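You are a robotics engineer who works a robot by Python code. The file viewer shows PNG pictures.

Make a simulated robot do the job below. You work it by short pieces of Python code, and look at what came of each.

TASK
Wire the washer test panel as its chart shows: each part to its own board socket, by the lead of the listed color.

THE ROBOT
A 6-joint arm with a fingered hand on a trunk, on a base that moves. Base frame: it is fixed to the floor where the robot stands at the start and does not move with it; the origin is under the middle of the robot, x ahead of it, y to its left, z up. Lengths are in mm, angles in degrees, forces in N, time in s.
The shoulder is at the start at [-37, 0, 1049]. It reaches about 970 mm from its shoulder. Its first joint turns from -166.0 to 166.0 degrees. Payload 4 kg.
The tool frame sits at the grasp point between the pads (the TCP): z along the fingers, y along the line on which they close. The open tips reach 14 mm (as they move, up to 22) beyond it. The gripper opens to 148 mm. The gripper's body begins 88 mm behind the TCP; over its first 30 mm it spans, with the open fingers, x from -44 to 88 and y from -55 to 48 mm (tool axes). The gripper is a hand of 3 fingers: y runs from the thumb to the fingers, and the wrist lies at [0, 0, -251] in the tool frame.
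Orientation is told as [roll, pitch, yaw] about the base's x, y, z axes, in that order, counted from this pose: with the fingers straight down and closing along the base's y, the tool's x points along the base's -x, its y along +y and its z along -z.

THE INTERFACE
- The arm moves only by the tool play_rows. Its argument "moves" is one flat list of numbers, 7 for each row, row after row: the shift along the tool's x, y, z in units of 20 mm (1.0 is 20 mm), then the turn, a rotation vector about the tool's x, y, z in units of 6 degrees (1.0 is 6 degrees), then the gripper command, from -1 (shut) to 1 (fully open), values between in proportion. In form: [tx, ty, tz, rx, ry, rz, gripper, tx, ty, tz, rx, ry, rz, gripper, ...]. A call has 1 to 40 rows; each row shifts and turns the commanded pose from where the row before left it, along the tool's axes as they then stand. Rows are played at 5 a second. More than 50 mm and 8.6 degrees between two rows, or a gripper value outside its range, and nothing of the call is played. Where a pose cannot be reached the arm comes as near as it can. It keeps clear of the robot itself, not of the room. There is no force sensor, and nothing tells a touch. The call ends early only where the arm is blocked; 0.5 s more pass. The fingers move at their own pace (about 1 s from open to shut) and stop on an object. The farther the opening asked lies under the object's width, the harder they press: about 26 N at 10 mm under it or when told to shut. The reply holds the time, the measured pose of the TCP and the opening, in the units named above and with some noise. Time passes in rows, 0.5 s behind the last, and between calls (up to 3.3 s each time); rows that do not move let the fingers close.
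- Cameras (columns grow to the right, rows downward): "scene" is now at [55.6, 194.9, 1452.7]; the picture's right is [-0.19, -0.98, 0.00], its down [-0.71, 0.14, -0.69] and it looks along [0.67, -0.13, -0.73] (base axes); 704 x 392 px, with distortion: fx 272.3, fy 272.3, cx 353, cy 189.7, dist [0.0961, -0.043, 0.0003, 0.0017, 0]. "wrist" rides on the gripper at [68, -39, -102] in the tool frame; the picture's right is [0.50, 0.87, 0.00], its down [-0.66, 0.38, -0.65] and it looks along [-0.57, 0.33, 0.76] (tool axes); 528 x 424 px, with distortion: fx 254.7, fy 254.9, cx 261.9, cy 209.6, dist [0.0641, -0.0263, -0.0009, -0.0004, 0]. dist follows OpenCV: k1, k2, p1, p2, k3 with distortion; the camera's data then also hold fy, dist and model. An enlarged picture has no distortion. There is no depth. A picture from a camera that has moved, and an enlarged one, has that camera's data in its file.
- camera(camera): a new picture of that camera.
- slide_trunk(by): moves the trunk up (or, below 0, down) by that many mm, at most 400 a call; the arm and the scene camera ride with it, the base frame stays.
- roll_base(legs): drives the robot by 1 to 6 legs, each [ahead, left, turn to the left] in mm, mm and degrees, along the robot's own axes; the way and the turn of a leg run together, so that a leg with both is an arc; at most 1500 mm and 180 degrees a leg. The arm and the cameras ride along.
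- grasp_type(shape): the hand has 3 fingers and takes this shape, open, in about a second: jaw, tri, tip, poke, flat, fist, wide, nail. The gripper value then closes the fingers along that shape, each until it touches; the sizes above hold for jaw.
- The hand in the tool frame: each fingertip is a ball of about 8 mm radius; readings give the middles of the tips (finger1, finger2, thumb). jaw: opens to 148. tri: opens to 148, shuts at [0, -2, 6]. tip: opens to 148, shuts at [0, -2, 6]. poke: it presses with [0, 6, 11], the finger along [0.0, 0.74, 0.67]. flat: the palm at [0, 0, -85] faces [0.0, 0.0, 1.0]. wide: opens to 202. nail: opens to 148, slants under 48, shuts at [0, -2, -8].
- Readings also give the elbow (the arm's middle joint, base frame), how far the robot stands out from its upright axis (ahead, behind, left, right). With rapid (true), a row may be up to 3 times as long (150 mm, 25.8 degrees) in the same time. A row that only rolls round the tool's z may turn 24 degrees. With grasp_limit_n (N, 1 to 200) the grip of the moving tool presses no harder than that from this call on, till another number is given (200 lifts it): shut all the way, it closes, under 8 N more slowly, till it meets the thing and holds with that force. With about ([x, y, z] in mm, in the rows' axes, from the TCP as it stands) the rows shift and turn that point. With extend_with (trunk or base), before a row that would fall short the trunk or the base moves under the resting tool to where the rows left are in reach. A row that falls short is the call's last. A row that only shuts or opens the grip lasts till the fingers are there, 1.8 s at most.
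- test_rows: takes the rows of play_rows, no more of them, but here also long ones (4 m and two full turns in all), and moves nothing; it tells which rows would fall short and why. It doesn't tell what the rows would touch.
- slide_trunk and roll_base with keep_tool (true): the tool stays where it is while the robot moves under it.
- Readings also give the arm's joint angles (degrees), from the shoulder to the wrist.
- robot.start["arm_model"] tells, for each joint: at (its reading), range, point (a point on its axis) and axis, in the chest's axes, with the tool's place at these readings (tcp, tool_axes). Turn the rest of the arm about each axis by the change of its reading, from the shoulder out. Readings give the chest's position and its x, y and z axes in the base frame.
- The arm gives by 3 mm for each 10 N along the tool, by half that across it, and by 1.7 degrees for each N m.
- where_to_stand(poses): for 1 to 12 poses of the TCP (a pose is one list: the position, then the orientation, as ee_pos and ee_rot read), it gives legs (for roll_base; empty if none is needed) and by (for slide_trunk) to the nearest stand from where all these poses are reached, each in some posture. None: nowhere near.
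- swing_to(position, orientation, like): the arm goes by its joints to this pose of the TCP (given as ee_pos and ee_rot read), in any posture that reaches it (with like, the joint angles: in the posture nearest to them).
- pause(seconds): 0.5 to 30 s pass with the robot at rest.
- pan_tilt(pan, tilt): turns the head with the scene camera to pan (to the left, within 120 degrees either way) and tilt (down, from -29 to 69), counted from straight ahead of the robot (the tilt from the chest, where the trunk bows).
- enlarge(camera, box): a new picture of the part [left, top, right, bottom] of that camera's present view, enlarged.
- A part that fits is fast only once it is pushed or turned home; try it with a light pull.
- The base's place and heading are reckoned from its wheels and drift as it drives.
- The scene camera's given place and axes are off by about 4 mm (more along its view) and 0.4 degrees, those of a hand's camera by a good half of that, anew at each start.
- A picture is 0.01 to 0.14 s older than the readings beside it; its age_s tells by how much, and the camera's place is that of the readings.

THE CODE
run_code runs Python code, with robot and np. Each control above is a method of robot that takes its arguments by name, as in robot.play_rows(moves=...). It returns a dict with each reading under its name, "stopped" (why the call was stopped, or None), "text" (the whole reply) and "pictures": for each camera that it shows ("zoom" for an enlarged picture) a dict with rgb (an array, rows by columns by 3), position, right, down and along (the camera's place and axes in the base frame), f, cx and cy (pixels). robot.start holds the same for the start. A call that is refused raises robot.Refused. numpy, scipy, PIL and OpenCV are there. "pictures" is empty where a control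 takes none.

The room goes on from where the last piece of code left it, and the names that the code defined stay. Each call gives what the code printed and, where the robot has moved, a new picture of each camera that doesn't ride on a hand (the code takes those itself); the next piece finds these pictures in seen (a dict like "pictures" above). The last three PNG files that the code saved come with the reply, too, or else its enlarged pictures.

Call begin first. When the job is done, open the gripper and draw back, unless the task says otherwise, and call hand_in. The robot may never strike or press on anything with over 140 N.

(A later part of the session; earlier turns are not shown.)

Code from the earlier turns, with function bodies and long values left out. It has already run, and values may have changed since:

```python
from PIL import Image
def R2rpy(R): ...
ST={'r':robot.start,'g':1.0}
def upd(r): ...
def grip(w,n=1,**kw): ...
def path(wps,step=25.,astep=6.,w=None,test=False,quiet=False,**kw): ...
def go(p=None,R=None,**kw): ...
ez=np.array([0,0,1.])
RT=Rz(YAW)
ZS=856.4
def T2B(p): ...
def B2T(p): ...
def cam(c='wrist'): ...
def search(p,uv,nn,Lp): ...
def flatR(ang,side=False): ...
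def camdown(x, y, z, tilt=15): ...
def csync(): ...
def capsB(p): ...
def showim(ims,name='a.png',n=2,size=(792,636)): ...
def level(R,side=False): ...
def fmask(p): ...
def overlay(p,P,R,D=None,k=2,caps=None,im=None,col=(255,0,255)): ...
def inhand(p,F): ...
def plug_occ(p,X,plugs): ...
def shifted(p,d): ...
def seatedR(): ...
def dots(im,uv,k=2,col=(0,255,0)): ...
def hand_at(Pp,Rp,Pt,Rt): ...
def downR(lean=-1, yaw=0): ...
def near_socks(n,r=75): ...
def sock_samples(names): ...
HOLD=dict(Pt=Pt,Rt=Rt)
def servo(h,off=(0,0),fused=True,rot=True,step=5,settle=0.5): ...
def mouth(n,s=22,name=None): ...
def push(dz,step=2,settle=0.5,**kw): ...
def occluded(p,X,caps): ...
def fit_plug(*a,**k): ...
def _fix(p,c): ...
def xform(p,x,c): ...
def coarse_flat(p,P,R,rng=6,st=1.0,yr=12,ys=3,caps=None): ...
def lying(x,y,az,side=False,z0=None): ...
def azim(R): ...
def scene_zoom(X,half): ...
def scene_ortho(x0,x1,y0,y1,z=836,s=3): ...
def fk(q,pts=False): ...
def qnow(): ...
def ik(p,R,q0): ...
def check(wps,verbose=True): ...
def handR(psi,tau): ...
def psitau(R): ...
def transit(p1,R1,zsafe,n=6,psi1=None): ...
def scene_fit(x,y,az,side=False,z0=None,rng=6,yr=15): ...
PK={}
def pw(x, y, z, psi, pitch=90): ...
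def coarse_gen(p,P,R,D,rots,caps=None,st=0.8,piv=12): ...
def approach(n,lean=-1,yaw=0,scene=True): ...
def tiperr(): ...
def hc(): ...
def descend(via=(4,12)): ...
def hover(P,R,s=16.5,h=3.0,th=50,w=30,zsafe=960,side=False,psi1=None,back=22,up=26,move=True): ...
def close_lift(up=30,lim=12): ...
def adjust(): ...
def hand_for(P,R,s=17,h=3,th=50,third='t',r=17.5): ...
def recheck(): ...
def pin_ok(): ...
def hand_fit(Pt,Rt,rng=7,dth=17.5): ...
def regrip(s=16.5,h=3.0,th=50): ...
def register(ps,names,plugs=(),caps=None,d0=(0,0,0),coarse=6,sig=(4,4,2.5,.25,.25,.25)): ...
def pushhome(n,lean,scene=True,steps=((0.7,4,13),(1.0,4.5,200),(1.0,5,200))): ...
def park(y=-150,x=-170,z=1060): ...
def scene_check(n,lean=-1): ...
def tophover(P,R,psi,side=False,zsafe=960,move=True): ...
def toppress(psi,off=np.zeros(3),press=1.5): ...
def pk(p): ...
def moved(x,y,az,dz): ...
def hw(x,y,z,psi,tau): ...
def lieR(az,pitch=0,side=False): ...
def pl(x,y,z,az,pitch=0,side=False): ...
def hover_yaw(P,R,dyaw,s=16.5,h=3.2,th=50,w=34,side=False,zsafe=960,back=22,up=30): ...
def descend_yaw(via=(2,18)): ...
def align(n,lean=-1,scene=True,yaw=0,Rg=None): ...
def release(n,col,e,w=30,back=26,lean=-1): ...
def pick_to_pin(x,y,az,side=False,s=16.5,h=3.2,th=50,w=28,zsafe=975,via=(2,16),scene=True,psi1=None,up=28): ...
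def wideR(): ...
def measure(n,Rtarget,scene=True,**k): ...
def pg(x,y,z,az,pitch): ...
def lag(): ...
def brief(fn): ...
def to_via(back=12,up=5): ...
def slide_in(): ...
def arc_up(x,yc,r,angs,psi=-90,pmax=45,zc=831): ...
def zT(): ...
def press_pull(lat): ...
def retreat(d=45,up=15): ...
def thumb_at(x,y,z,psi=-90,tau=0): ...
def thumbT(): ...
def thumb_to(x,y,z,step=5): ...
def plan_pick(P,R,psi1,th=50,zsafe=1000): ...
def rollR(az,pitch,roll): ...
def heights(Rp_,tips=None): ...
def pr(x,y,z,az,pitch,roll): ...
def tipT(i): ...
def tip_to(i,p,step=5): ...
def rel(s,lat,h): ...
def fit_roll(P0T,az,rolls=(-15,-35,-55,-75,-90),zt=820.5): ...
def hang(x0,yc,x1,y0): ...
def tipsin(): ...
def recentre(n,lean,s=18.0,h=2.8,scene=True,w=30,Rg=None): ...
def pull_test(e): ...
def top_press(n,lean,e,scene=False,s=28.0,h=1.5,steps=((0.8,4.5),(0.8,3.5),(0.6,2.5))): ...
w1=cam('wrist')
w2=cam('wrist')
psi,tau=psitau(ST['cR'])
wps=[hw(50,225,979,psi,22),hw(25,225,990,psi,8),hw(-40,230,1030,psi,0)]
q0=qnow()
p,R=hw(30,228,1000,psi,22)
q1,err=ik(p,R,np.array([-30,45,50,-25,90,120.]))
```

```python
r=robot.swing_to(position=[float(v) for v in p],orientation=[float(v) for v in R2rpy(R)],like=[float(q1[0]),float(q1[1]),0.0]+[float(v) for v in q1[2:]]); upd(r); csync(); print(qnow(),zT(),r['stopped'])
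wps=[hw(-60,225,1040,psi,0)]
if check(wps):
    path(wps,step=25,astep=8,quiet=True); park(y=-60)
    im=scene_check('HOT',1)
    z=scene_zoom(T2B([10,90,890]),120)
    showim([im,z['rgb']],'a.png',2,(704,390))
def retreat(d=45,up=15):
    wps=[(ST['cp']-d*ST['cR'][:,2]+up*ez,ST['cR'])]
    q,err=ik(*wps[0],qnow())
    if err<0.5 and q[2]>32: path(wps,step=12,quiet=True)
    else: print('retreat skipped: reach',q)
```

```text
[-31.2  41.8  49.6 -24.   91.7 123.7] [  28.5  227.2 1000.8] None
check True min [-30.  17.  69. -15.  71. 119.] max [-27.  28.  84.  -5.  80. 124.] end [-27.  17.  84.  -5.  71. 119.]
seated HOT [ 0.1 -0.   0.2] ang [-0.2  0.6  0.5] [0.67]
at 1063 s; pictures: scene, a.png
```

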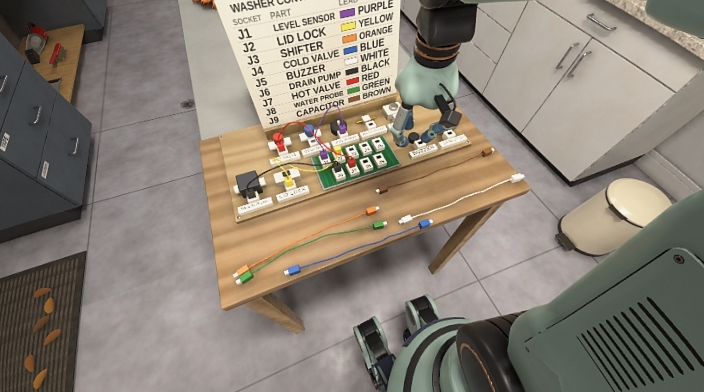

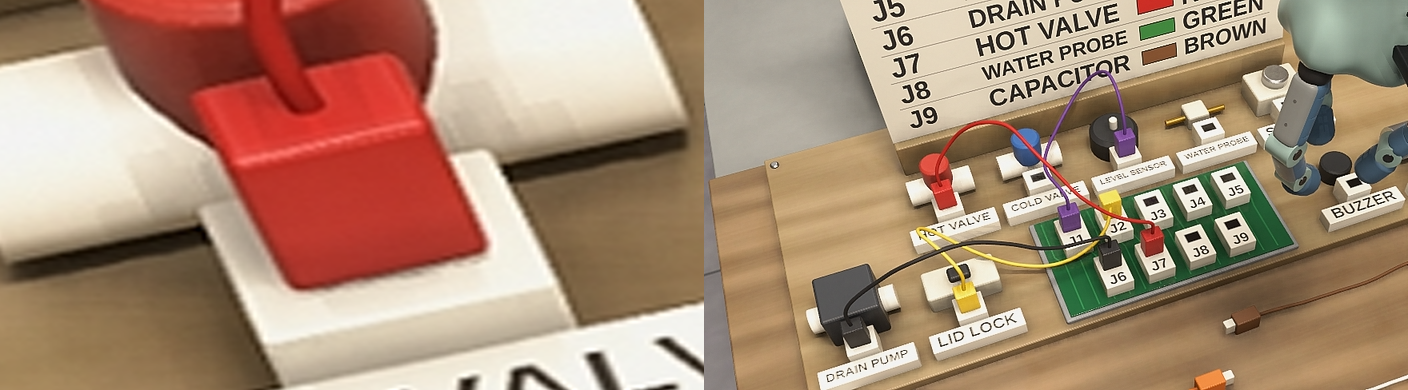

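```python
ok,ims=pick_to_pin(-184,10,-90,s=17.5,h=2.8,th=50,w=26,zsafe=1040,via=(4,12))
if ok: ims=close_lift(30)
showim(ims[-1:]+[cam('wrist')['rgb']],'a.png',2,(660,530))
```

```text
scene fit [-184.7    7.8  830.5] -90.2 [0.89]
hover fit [-186.6    7.7  828. ] -90.4 [0.86] [127] vs prior [-1.9 -0.1 -2.5] tips [[18.4, 9.8, 7.0], [-17.8, 9.9, 6.1], [-0.4, -20.3, 5.7]]
pinch point in plug (a,n,up) [-17.6   0.2   3. ] [0.91] tips [[18.4, 9.8, 7.0], [-17.8, 9.9, 6.1], [-0.4, -20.3, 5.7]]
closed 14.1 [[12.4, 4.9, 5.7], [-11.7, 5.5, 5.0], [0.0, -8.1, 3.6]]
in hand [-1.5 -1.3 21.1] theta 53.6 a [ 0.  -0.6  0.8] n [-1. -0.  0.] [0.88] [113] 
  tips in plug [[-15.8, -14.1, 4.0], [-17.9, 9.5, 4.5], [-10.0, -1.7, 15.9]]
at 1078 s; pictures: scene, a.png
```

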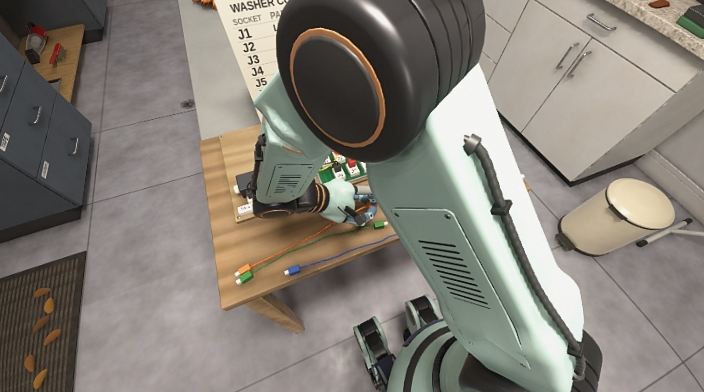

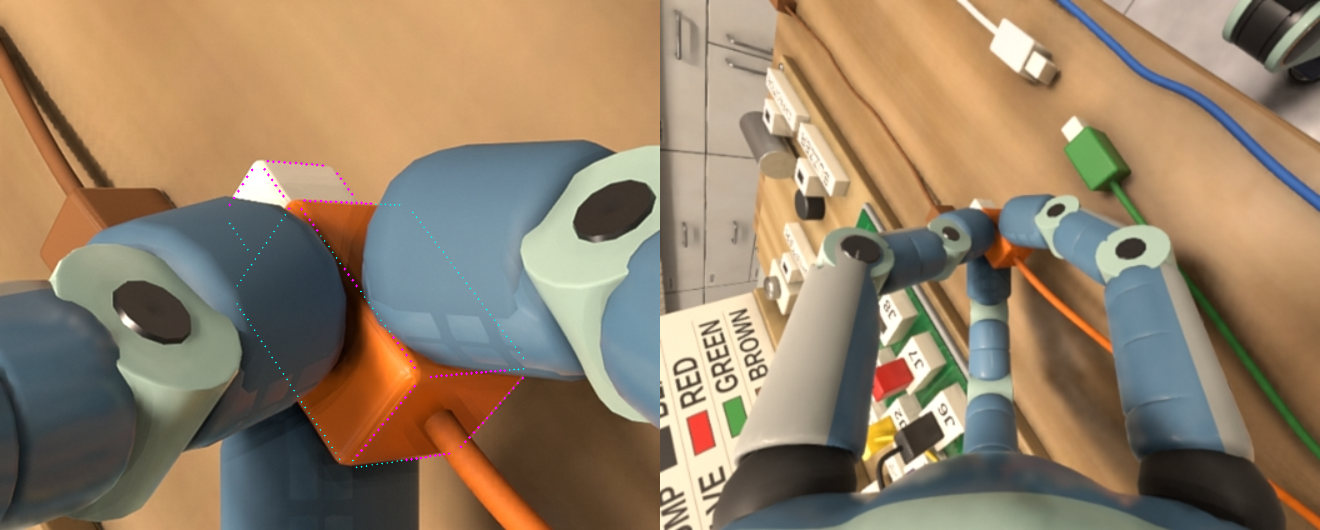

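```python
def to_mouth(n,lean=-1,scene=True):
    ims=hand_fit(HOLD['Pt'],HOLD['Rt'])
    ok=align(n,lean,scene=scene); print('align',ok)
    if ok:
        servo(7.5,rot=False,step=2)
        measure(n,downR(lean),scene,coarse=2.5); hc(); tipsin(); print('tip',tiperr())
    im,zq=mouth(n); showim([im,cam('wrist')['rgb']],'m.png',2,(528,424))
    return ok
wps=[pw(-175,8,900,-90,25),pw(-140,2,925,-90,55),pw(-70,-8,928,-90,80),pw(-10,-8,915,-90,90),pw(0,0,888,-90,90)]
if check(wps):
    path(wps,step=9,astep=4.5,quiet=True); upd(robot.pause(seconds=0.5))
    ok=to_mouth('J3')
```

```text
check True min [ -27.    3.   90.  -46.   45. -130.] max [ 18.  32. 125.  42.  69. -28.] end [  17.   32.   90.   42.   67. -130.]
in hand [-1.4 -0.7 21.3] theta 55.1 a [ 0.  -0.6  0.8] n [-1. -0.  0.] [0.71] [124] 
  tips in plug [[-15.8, -14.2, 4.1], [-18.0, 9.4, 4.7], [-10.3, -1.9, 16.2]]
wrist: reg [-1.6 -0.3  1.7] n427 inl0.97 | plug Pt [-1.6 -0.5 21.6] [0.65] [124] rel [-1.  -0.3 18.5] ang [0.2 0.6 0.7]
   scene: reg [ 5.5 -2.5 -2.5] n281 inl0.62 | [0.69, 0.52] [125, 135] toward cam 1.72 rel [-1.8 -1.5 19.4] ang [ 2.1 -0.2  0.6]
wrist: reg [-1.8  0.1  2.3] n406 inl0.95 | plug Pt [-1.1 -1.2 20.4] [0.7] [126] rel [ 0.6  0.4 11.3] ang [-0.1  1.3  0.3]
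   scene: reg [ 5.4 -2.4 -2.2] n261 inl0.59 | [0.71, 0.55] [125, 128] toward cam 0.26 rel [ 0.5  0.2 11.4] ang [0.6 1.  0.1]
aligned [0.4 0.3 2.6]
align True
wrist: reg [-1.   1.2  1.5] n402 inl0.89 | plug Pt [-1.3 -1.  20.4] [0.65] [108] rel [0.8 0.5 8. ] ang [ 0.6 -0.1  0.2]
   scene: reg [ 5.2 -2.3 -2.1] n247 inl0.58 | [0.72, 0.46] [108, 121] toward cam 0.90 rel [ 0.3 -0.2  8.5] ang [ 0.1 -0.6  0.3]
   hand-cmd [0.3 0.2 0.6] tips [[12.4, 4.9, 5.7], [-11.3, 5.7, 4.1], [0.0, -8.1, 3.6]]
   tips in plug [[-15.5, -13.9, 2.5], [-17.5, 9.8, 3.3], [-10.4, -1.8, 15.0]]
tip [ 0.4 -0.1 -0.4]
at 1089 s; pictures: scene, a.png, m.png
```

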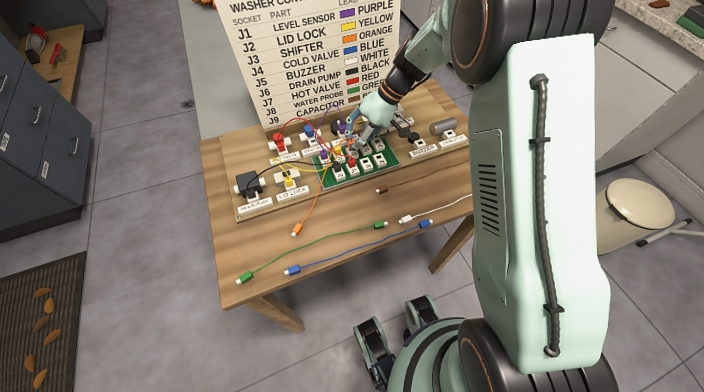

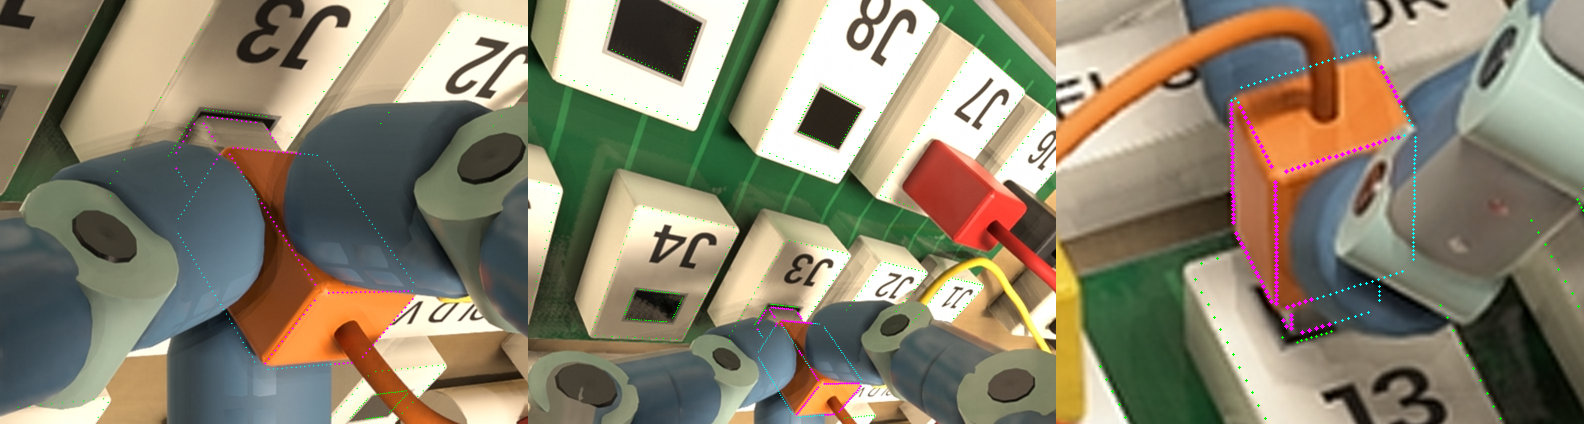

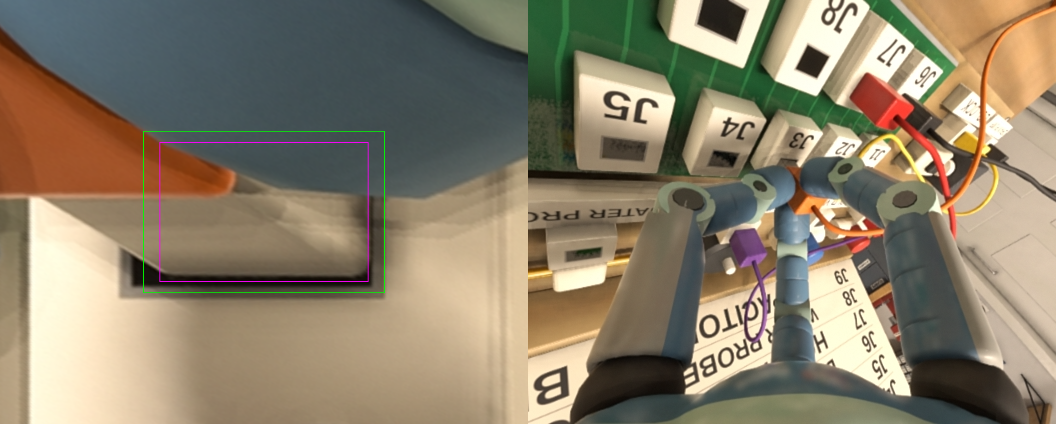

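```python
go(ST['cp']+RT@np.array([-0.2,0.6,-0.8]),None,step=1,quiet=True)
ST['g']=-1.0
e=pushhome('J3',-1,steps=((1.0,4.5,13),(1.5,4.5,200),(1.8,4.5,200))); q=tipsin()
```

```text
wrist: reg [-0.5  0.7  0.8] n390 inl0.92 | plug Pt [-1.8 -0.3 21. ] [0.68] [93] rel [1.1 1.9 4.7] ang [-0.2 -1.6  0.6]
   scene: reg [ 5.2 -2.2 -2.1] n229 inl0.62 | [0.71, 0.52] [95, 120] toward cam 1.70 rel [0.3 0.7 5.6] ang [-0.5 -2.1  0.2]
   hand-cmd [ 0.3 -0.7  2.6] tips [[11.8, 5.5, 5.3], [-11.3, 5.7, 4.1], [0.0, -8.1, 3.6]]
wrist: reg [-1.2  0.3  1.2] n370 inl0.98 | plug Pt [-0.8  0.6 20. ] [0.67] [92] rel [-0.5  2.2  3.4] ang [ 3.6 -0.6 -0. ]
   scene: reg [ 5.3 -2.2 -2.3] n214 inl0.60 | [0.71, 0.44] [104, 123] toward cam 1.47 rel [-1.2  0.8  3.7] ang [-0.9  0.5  0.8]
   hand-cmd [-0.3 -2.2  4.5] tips [[12.9, 4.9, 3.8], [-10.9, 6.1, 3.4], [0.1, -5.5, 1.1]]
wrist: reg [-1.9 -0.4  1.2] n360 inl1.00 | plug Pt [-0.8  0.4 19.7] [0.82] [60] rel [-0.1  2.1 -0.4] ang [ 3.  -1.2  0.1]
   scene: reg [ 5.1 -2.2 -2. ] n207 inl0.68 | [0.64, 0.5] [58, 109] toward cam 0.85 rel [ 0.1  0.9 -0.1] ang [-1.  -1.7 -0.8]
   hand-cmd [ 0.  -3.8  5. ] tips [[10.9, 5.1, 4.0], [-10.9, 6.1, 3.4], [0.1, -5.5, 1.1]]
   tips in plug [[-16.0, -11.7, 3.4], [-16.9, 10.1, 3.4], [-13.2, -1.2, 14.3]]
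at 1094 s; pictures: scene, a.png
```

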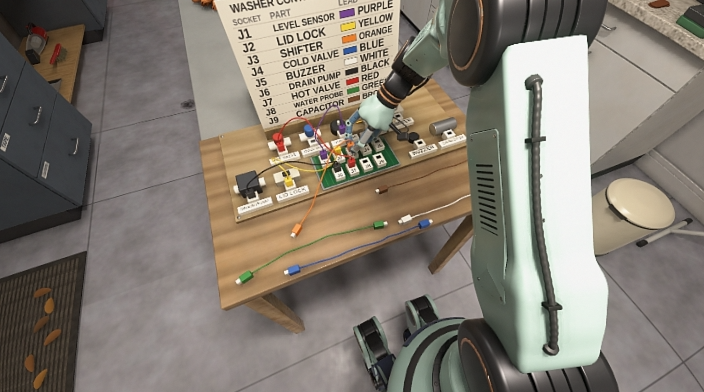

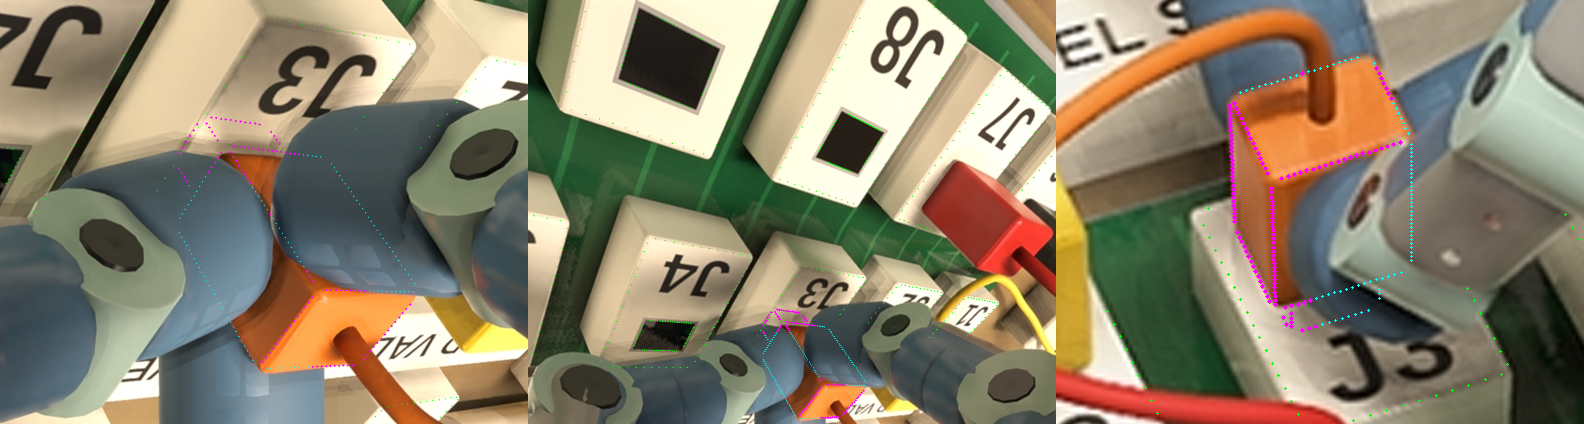

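```python
def pull_test(e):
    off=lag()-RT.T@e; L=lambda: lag()-off
    Pp=ST['cp'].copy(); zp=zT()[2]
    go(ST['cp']+e*0.95,None,step=3,quiet=True); upd(robot.pause(seconds=0.5)); z0=zT()[2]
    go(ST['cp']+3.6*ez,None,step=1.8,quiet=True); upd(robot.pause(seconds=0.5))
    print(' pull: lag',L().round(1),'rose %.1f'%(zT()[2]-z0))
    go(Pp+0.8*ez,None,step=3,quiet=True); upd(robot.pause(seconds=0.5)); print(' repress: lag',L().round(1),'dz vs press %.1f'%(zT()[2]-zp))
    return RT@L()
def finish(n,col,e,lean=-1,pull=True):
    if pull: e=pull_test(e)
    ims=release(n,col,e)
    w1=cam('wrist')
    retreat(45,25); w2=cam('wrist')
    return w1,w2
e=pushhome('J3',-1,steps=((0.8,1.5,200),))
w1,w2=finish('J3','orange',e)
park(y=-200,x=-150)
im=scene_check('J3',-1)
z=scene_zoom(T2B([-70,90,870]),130)
Image.fromarray(scene_ortho(-290,-80,-400,400,836,2)).save('o.png')
showim([im,z['rgb']],'a.png',2,(704,390))
```

```text
wrist: reg [-1.9 -0.3  1.2] n360 inl1.00 | plug Pt [-1.1 -0.1 19.2] [0.82] [62] rel [ 0.1  1.5 -0.5] ang [-0.3 -0.4  0.6]
   scene: reg [ 5.1 -2.1 -2. ] n206 inl0.68 | [0.67, 0.5] [58, 118] toward cam 0.63 rel [0.1 1.  0. ] ang [-0.8 -1.8  0.3]
   hand-cmd [-0.  -4.5  6.4] tips [[10.9, 5.1, 4.0], [-11.3, 6.0, 4.1], [0.1, -5.5, 1.1]]
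 pull: lag [ 0.2 -0.6 -0.5] rose 2.1
 repress: lag [ 0.1 -4.4  5.7] dz vs press 0.1
seated J3 [-0.1  0.6  0. ] ang [-0.2 -1.8  0.4] [0.74]
at 1109 s; pictures: scene, o.png, a.png
```

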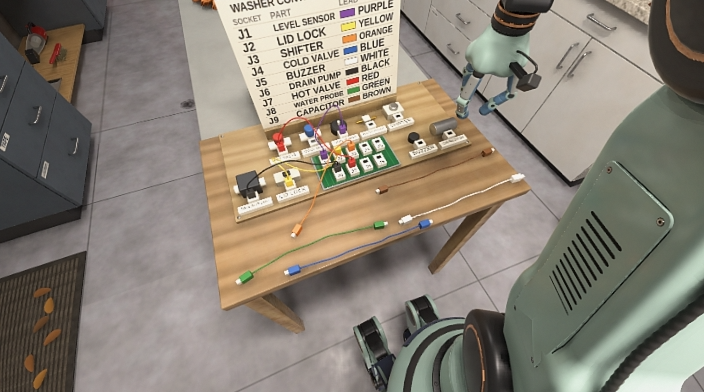

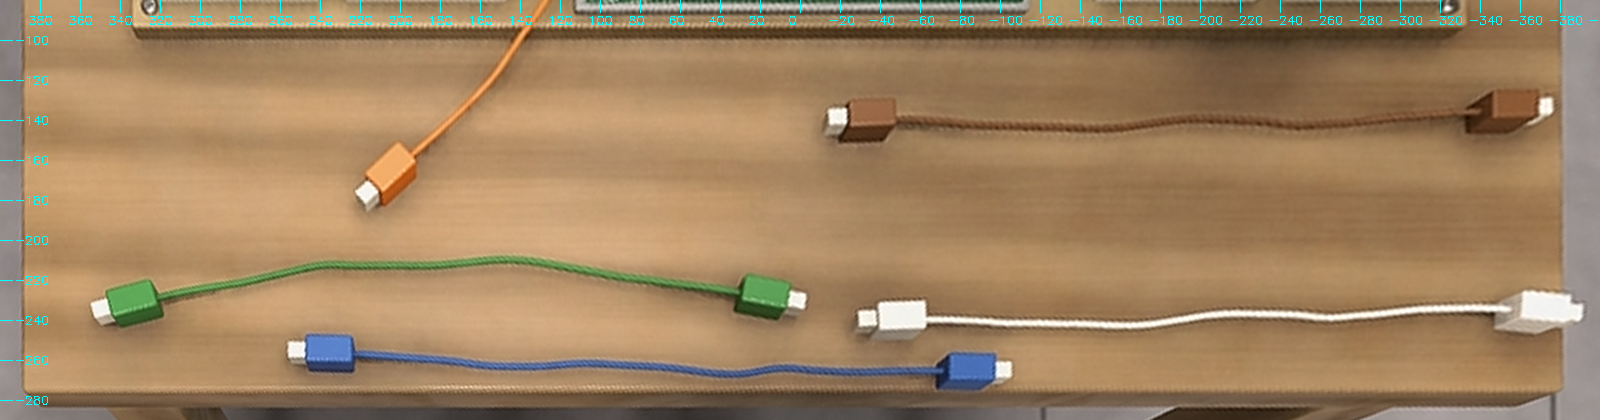

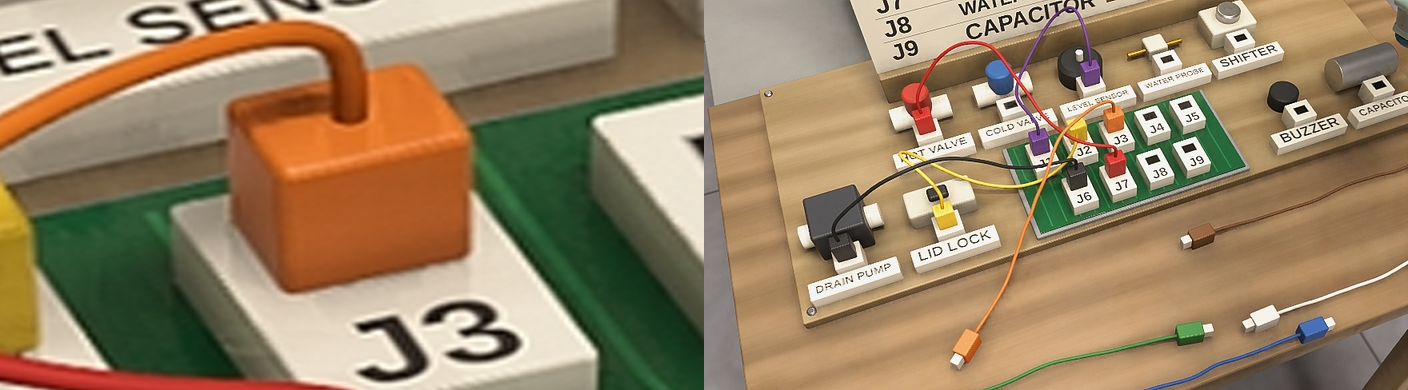

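```python
P,R,im=scene_fit(-239,-38,92,rng=6,yr=9)
P2,R2,im2=scene_fit(-235,-383,-90,rng=6,yr=9); P3,R3,im3=scene_fit(-235,-383,-90,side=True,rng=6,yr=9)
ims=hover(P,R,s=12,h=3.0,th=15,w=24,zsafe=1000,back=6,up=34)
showim([im,im2,im3]+ims[1:],'a.png',2,(660,400))
```

```text
scene fit [-239.   -38.3  830.5] 92.0 [0.66]
scene fit [-235.6 -382.2  830.6] -95.6 [0.59]
scene fit [-235.9 -385.2  828.9] -95.9 [0.5]
hover fit [-243.5  -37.9  828.7] 91.4 [0.86] [170] vs prior [-4.5  0.4 -1.8] tips [[17.0, 10.2, 6.5], [-17.6, 10.0, 5.5], [-0.2, -19.9, 5.4]]
at 1116 s; pictures: scene, a.png
```

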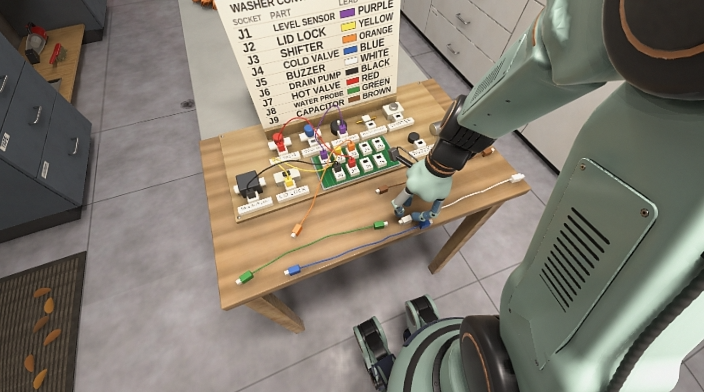

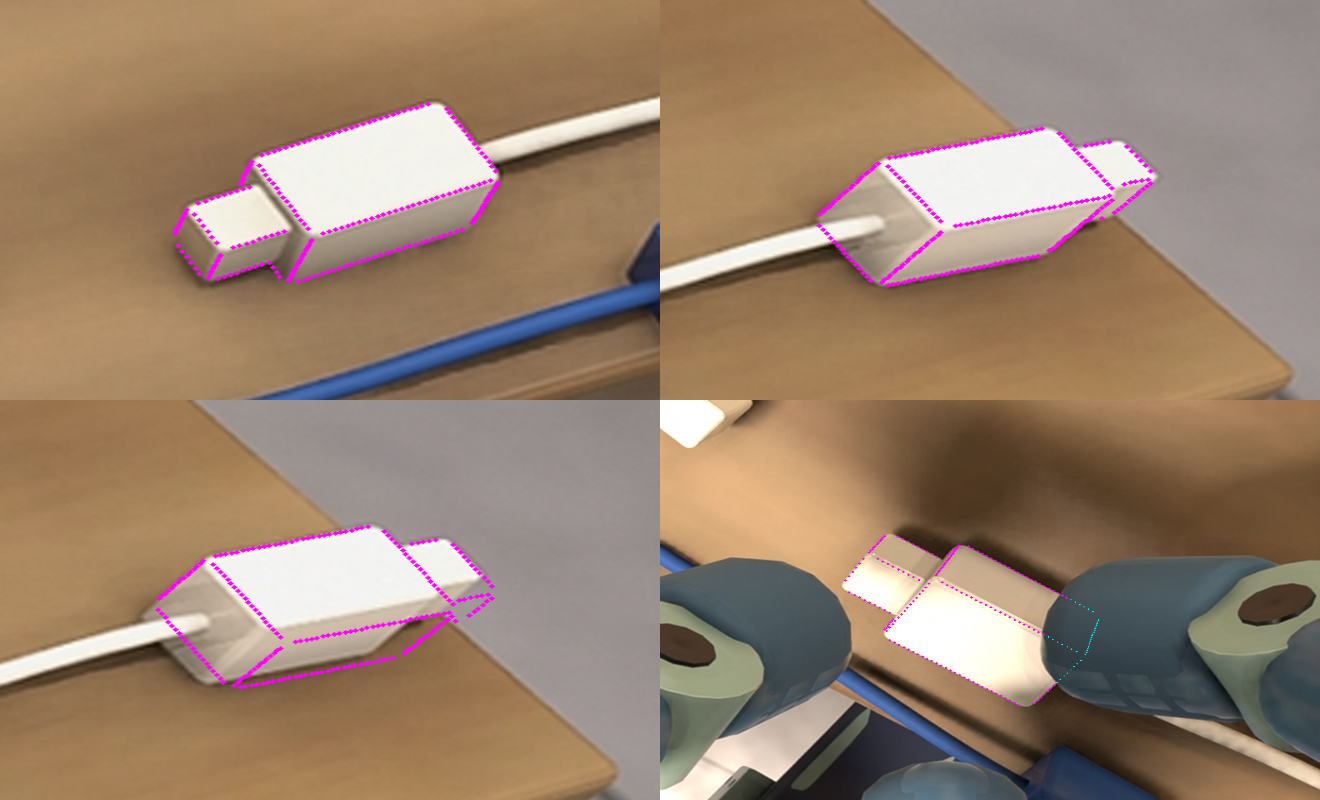

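```python
PK.update(s=9.5,th=25,h=3.2)
ims=descend(via=(1,18))
if abs(PK['pin'][1])>1.8 or abs(PK['pin'][2]-3.2)>1.5: ims=adjust()
grip(13,5,grasp_limit_n=6); print(ST['r']['fingertips'],lag().round(1))
HOLD['Pt'],HOLD['Rt']=PK['Pt'].copy(),PK['Rt'].copy()
wps=[pl(-243,-38,836,91),pl(-195,-25,836,86),pl(-182,20,836,84),pl(-182,22,829.3,84)]
if check(wps):
    path(wps[:3],step=7,quiet=True); path(wps[3:],step=3,quiet=True)
    w=cam('wrist')
    grip(26,3); go(ST['cp']+50*ez,None,step=12,quiet=True)
    showim([w['rgb'],cam('wrist')['rgb']],'a.png',2,(528,424))
```

```text
pinch point in plug (a,n,up) [-10.   -0.6   3.8] [0.94] tips [[17.0, 10.2, 6.5], [-17.6, 10.0, 5.5], [-0.2, -19.9, 5.4]]
[[13.1, 6.7, 6.6], [-14.7, 7.0, 5.7], [0.3, -14.5, 6.2]] [ 0.7 -0.7  0.7]
check True min [ 14.  13. 130.  40.  39.  28.] max [ 26.  15. 135.  47.  43.  42.] end [ 14.  15. 131.  47.  39.  41.]
at 1127 s; pictures: scene, a.png
```

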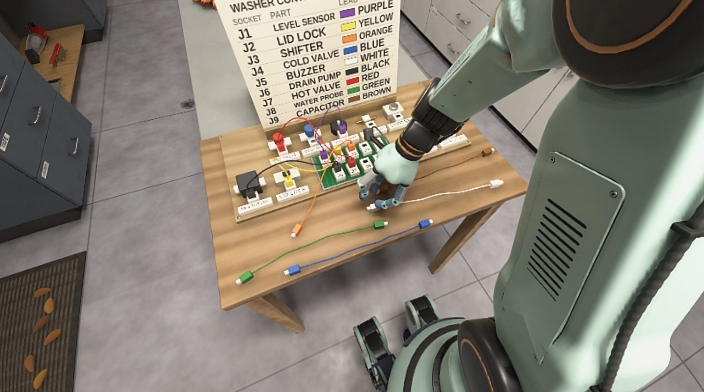

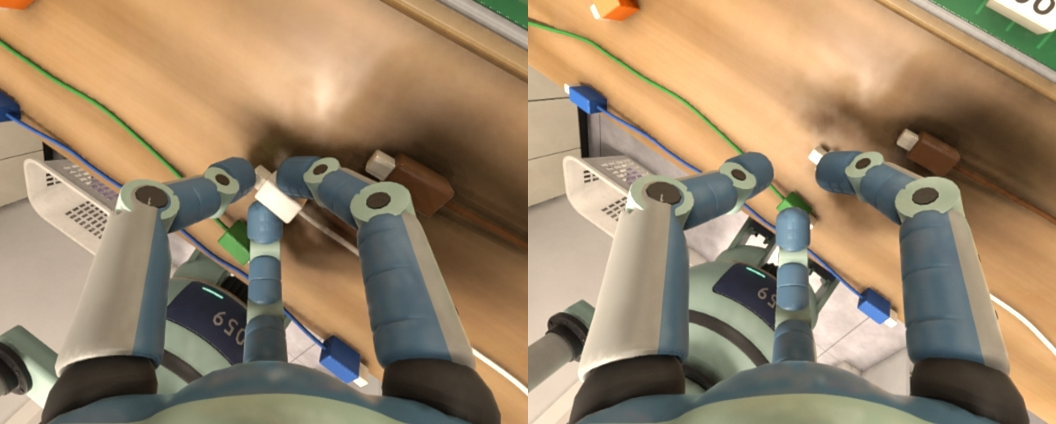

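```python
park(y=-200,x=-150)
ok,ims=pick_to_pin(-228,7,-95,s=17.5,h=2.8,th=50,w=26,zsafe=1040,via=(4,12))
if ok: ims=close_lift(30)
showim(ims[-1:]+[cam('wrist')['rgb']],'a.png',2,(660,530))
```

```text
scene fit [-229.2    6.   830.5] -101.1 [0.9]
hover fit [-230.6    5.3  828.8] -101.3 [0.85] [142] vs prior [-1.4 -0.7 -1.7] tips [[17.7, 10.2, 6.1], [-17.7, 9.9, 5.7], [0.6, -21.0, 5.5]]
pinch point in plug (a,n,up) [-16.8   1.2   2.5] [0.89] tips [[17.7, 10.2, 6.1], [-17.7, 9.9, 5.7], [0.6, -21.0, 5.5]]
closed 15.5 [[12.4, 5.2, 3.9], [-12.0, 3.3, 3.3], [-0.8, -8.2, 2.5]]
in hand [-1.2 -0.9 20.5] theta 55.6 a [ 0.  -0.6  0.8] n [-1. -0.  0.] [0.8] [122] 
  tips in plug [[-16.9, -13.9, 4.4], [-17.3, 11.1, 4.6], [-11.7, -1.4, 16.9]]
at 1147 s; pictures: scene, a.png
```

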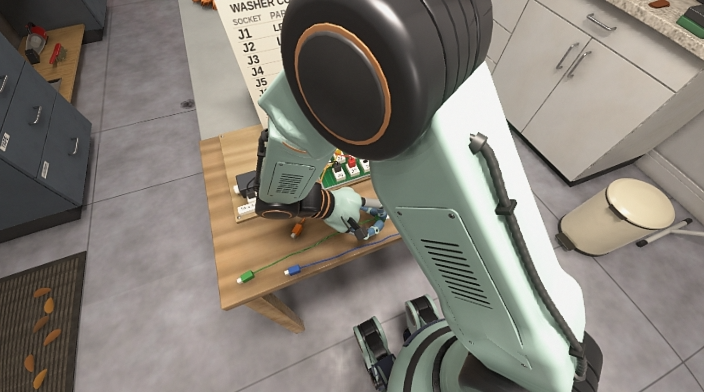

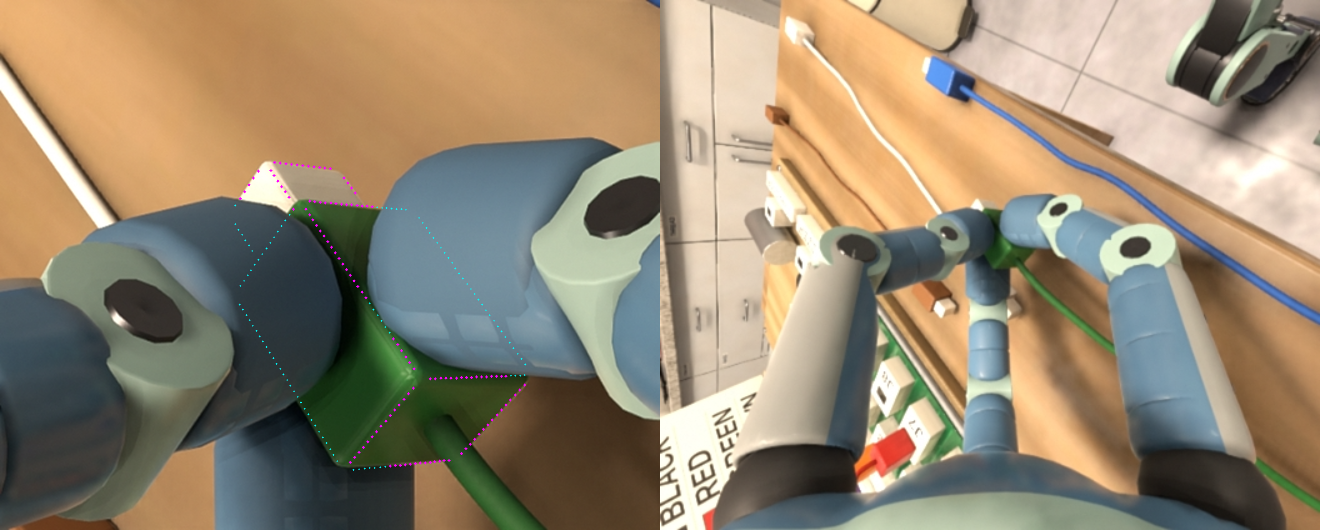

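```python
wps=[pw(-238,-20,868,-92,15),pw(-244,-118,872,-90,45)]
w2=[pw(-200,-95,920,-90,65),pw(-140,-68,925,-90,80),pw(-85,-40,912,-90,90),pw(-55,-21,888,-90,90)]
if check(wps+w2):
    path(wps,step=8,astep=4,quiet=True); upd(robot.pause(seconds=0.5))
    z1=scene_zoom(T2B([-215,200,835]),60)
    path(w2,step=9,astep=4.5,quiet=True); upd(robot.pause(seconds=0.5))
    z2=scene_zoom(T2B([-215,200,835]),60)
    showim([z1['rgb'],z2['rgb']],'z.png',2,(528,300))
    ok=to_mouth('J8')
```

```text
check True min [ -28.   -2.  101.  -49.   29. -137.] max [ 26.  25. 142.  41.  66. -20.] end [  20.   25.  101.   41.   64. -136.]
in hand [-1.3  0.3 20.6] theta 57.6 a [ 0.  -0.5  0.8] n [-1. -0.  0.] [0.72] [124] 
  tips in plug [[-17.2, -14.5, 4.5], [-17.0, 10.8, 5.2], [-9.3, -2.0, 16.7]]
wrist: reg [0.1 1.4 1.9] n166 inl1.00 | plug Pt [-1.4  0.3 20.7] [0.57] [122] rel [ 0.2  0.1 18.1] ang [-0.5  0.2 -0.8]
   scene: reg [ 5.6 -2.5 -2.4] n140 inl0.61 | [0.62, 0.51] [117, 134] toward cam 2.63 rel [-1.  -1.7 19.6] ang [ 1.8 -1.1 -0.3]
wrist: reg [0.7 1.8 2. ] n119 inl0.92 | plug Pt [-1.2  0.  20.3] [0.65] [123] rel [1.2 0.9 9.5] ang [-1.6  0.9 -0.1]
   scene: reg [ 5.9 -2.3 -2.5] n103 inl0.56 | [0.54, 0.63] [116, 133] toward cam 1.64 rel [ 0.4 -0.2 10.4] ang [-0.3 -0.3 -1. ]
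aligned [ 0.5 -0.2  1.5]
align True
wrist: reg [0.4 0.7 1.9] n120 inl0.86 | plug Pt [-1.6  0.7 20.6] [0.69] [94] rel [1.8 2.1 6.9] ang [ 1.5 -1.1  0.3]
   scene: reg [ 6.  -2.8 -2.6] n99 inl0.48 | [0.56, 0.6] [95, 121] toward cam 3.50 rel [ 0.2 -0.4  8.8] ang [ 0.  -1.3 -1.1]
   hand-cmd [0.6 0.2 0.3] tips [[12.7, 5.8, 3.3], [-12.6, 5.0, 3.8], [0.3, -8.8, 3.8]]
   tips in plug [[-17.7, -14.2, 3.9], [-16.7, 11.1, 4.7], [-10.0, -2.0, 16.5]]
tip [ 0.4 -0.4 -0.1]
at 1162 s; pictures: scene, z.png, a.png, m.png
```

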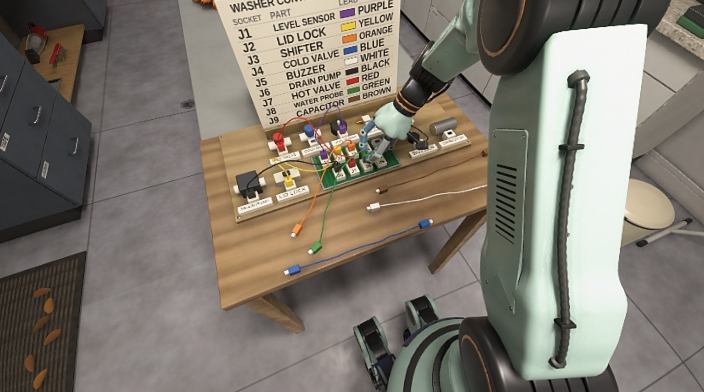

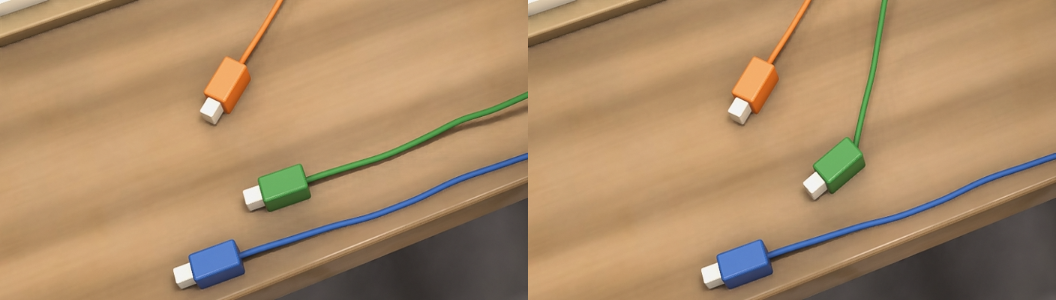

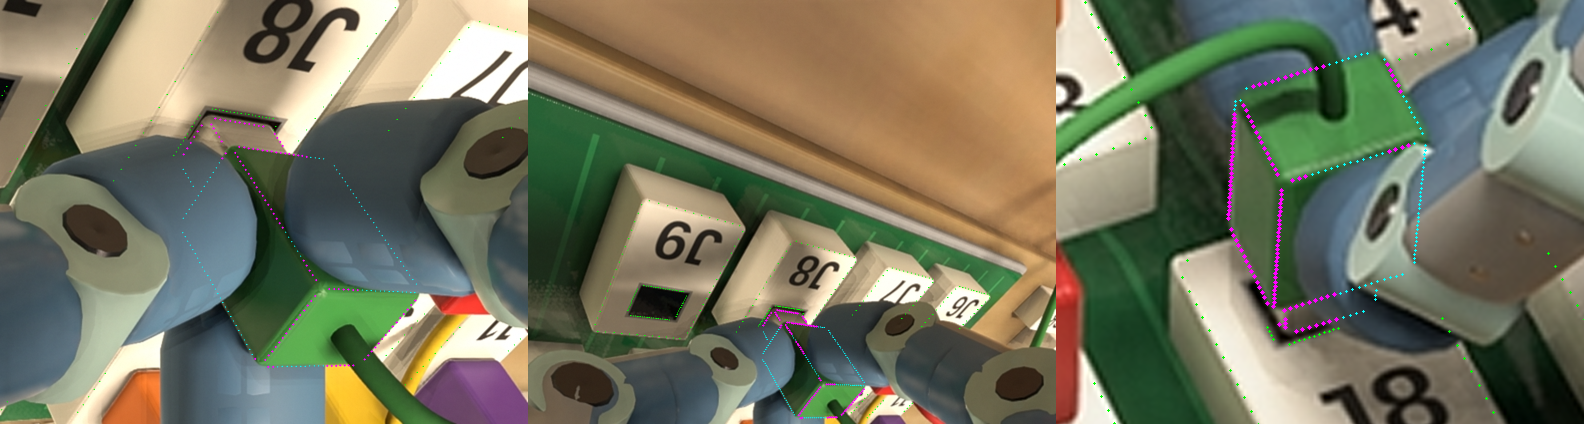

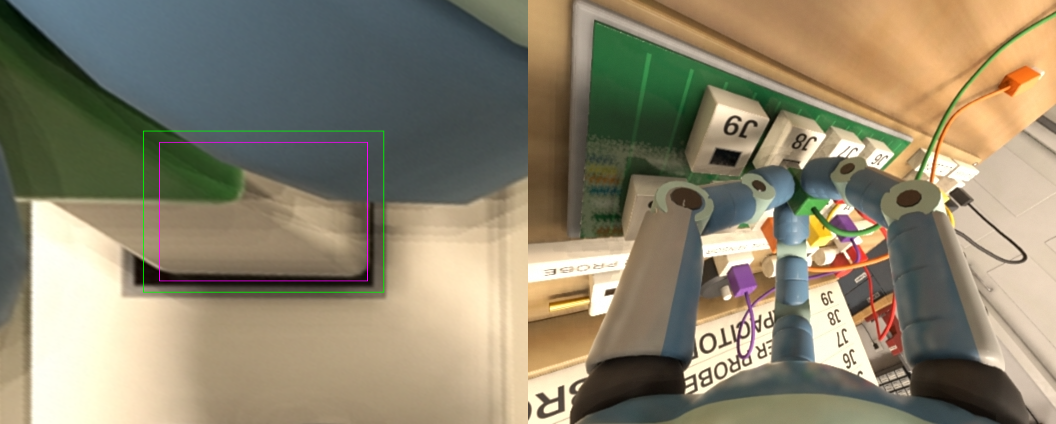

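```python
go(ST['cp']+RT@np.array([-0.2,0.4,-0.8]),None,step=1,quiet=True)
ST['g']=-1.0
e=pushhome('J8',-1,steps=((1.0,4.5,13),(1.5,4.5,200),(1.8,4.5,200))); q=tipsin()
if HOLD['last']['P'][2]-ZS>0.5: e=pushhome('J8',-1,steps=((1.5,2.5,200),))
def pull_vis(n,lean,e,scene=True):
    Pp=ST['cp'].copy()
    go(ST['cp']+e,None,step=3,quiet=True); go(ST['cp']+3.5*ez,None,step=1.8,quiet=True); upd(robot.pause(seconds=0.5))
    measure(n,downR(lean),scene,coarse=2.5,show=False); e2=hc()
    if e2[2]>-2.0:
        go(ST['cp']+(e2[2]+2.8)*ez,None,step=1.8,quiet=True); upd(robot.pause(seconds=0.5))
        measure(n,downR(lean),scene,coarse=2.5,show=False); e2=hc()
    go(Pp,None,step=3,quiet=True); upd(robot.pause(seconds=0.5))
    measure(n,downR(lean),scene,coarse=2.5); return hc()
print('--pull'); e=pull_vis('J8',-1,e)
```

```text
wrist: reg [-0.1  1.5  0.5] n108 inl0.93 | plug Pt [-1.7  1.1 20.2] [0.48] [85] rel [2.  3.4 4.4] ang [ 1.4 -2.5  1.9]
   scene: reg [ 5.9 -2.3 -2.5] n89 inl0.55 | [0.47, 0.59] [89, 117] toward cam 3.32 rel [0.5 1.  6.1] ang [-0.5 -1.9  0.3]
   hand-cmd [ 0.8 -0.   2.4] tips [[12.7, 5.8, 3.3], [-10.8, 6.3, 4.3], [-0.2, -7.7, 2.8]]
wrist: reg [0.6 0.5 0.8] n74 inl0.95 | plug Pt [-0.8  1.7 19.5] [0.6] [87] rel [0.8 3.7 2.7] ang [ 3.3 -1.1  0.6]
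   scene: reg [ 5.9 -2.2 -2.4] n85 inl0.59 | [0.64, 0.41] [96, 133] toward cam 1.16 rel [0.1 2.8 3. ] ang [1.7 1.1 2.6]
   hand-cmd [ 0.6 -1.4  4.3] tips [[11.9, 6.5, 2.6], [-10.8, 5.8, 3.3], [0.2, -6.0, 2.1]]
wrist: reg [-0.7  2.6  0.5] n65 inl0.95 | plug Pt [-1.1  0.8 18.8] [0.71] [69] rel [ 1.3  3.  -1.6] ang [-0.9 -0.3  1.3]
   scene: reg [ 5.7 -2.2 -2.4] n92 inl0.54 | [0.66, 0.55] [73, 99] toward cam 2.64 rel [ 0.1  1.1 -0.3] ang [-2.1 -0.2  0.6]
   hand-cmd [ 0.8 -2.7  4.5] tips [[11.9, 6.5, 2.6], [-10.8, 5.8, 3.3], [0.2, -6.0, 2.1]]
   tips in plug [[-16.7, -13.2, 3.4], [-15.9, 9.5, 4.2], [-10.6, -1.8, 14.6]]
--pull
wrist: reg [-0.5 -0.4  0.9] n65 inl0.94 | plug Pt [-1.   0.1 19.8] [0.82] [61] rel [ 1.5  3.  -1.5] ang [-1.   0.2  1.7]
   scene: reg [ 5.9 -2.3 -2.5] n90 inl0.54 | [0.68, 0.56] [68, 93] toward cam 2.68 rel [ 0.1  1.  -0.3] ang [-1.8  0.5  0.9]
   hand-cmd [ 0.4 -0.  -2.3] tips [[12.9, 5.2, 3.5], [-11.5, 4.8, 4.3], [-0.4, -7.4, 2.3]]
wrist: reg [0.7 1.6 1.4] n71 inl0.96 | plug Pt [-0.9  1.1 19.3] [0.85] [73] rel [ 1.4  3.6 -1.9] ang [2.  1.1 2.4]
   scene: reg [ 5.9 -2.2 -2.4] n96 inl0.52 | [0.76, 0.43] [79, 95] toward cam 3.18 rel [ 0.4  1.  -0.2] ang [-1.1  0.2  1.8]
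   hand-cmd [ 1.2 -2.7  4.4] tips [[12.0, 6.4, 3.0], [-10.6, 4.3, 3.1], [-0.4, -7.4, 2.3]]
at 1171 s; pictures: scene, a.png
```

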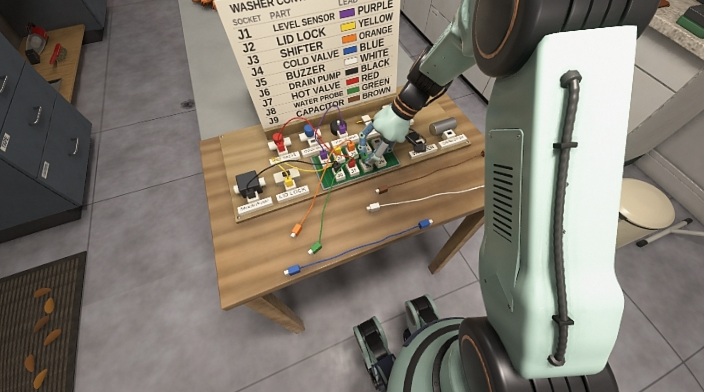

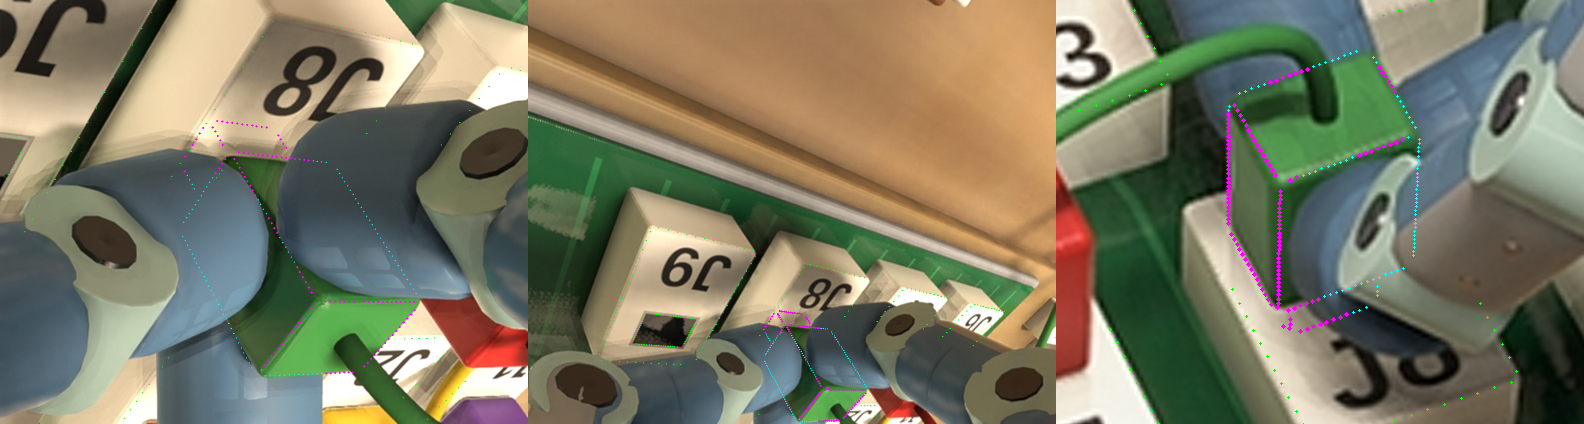

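```python
w1,w2=finish('J8','green',e,pull=False)
park(y=-200,x=-150)
im=scene_check('J8',-1)
zS=scene_zoom(T2B([40,50,910]),80)
Image.fromarray(scene_ortho(-290,-80,-400,400,836,2)).save('o.png')
showim([im,zS['rgb']],'a.png',2,(704,390))
```

```text
seated J8 [0.1 0.7 0.1] ang [-0.4 -0.8  0.6] [0.69]
at 1181 s; pictures: scene, o.png, a.png
```

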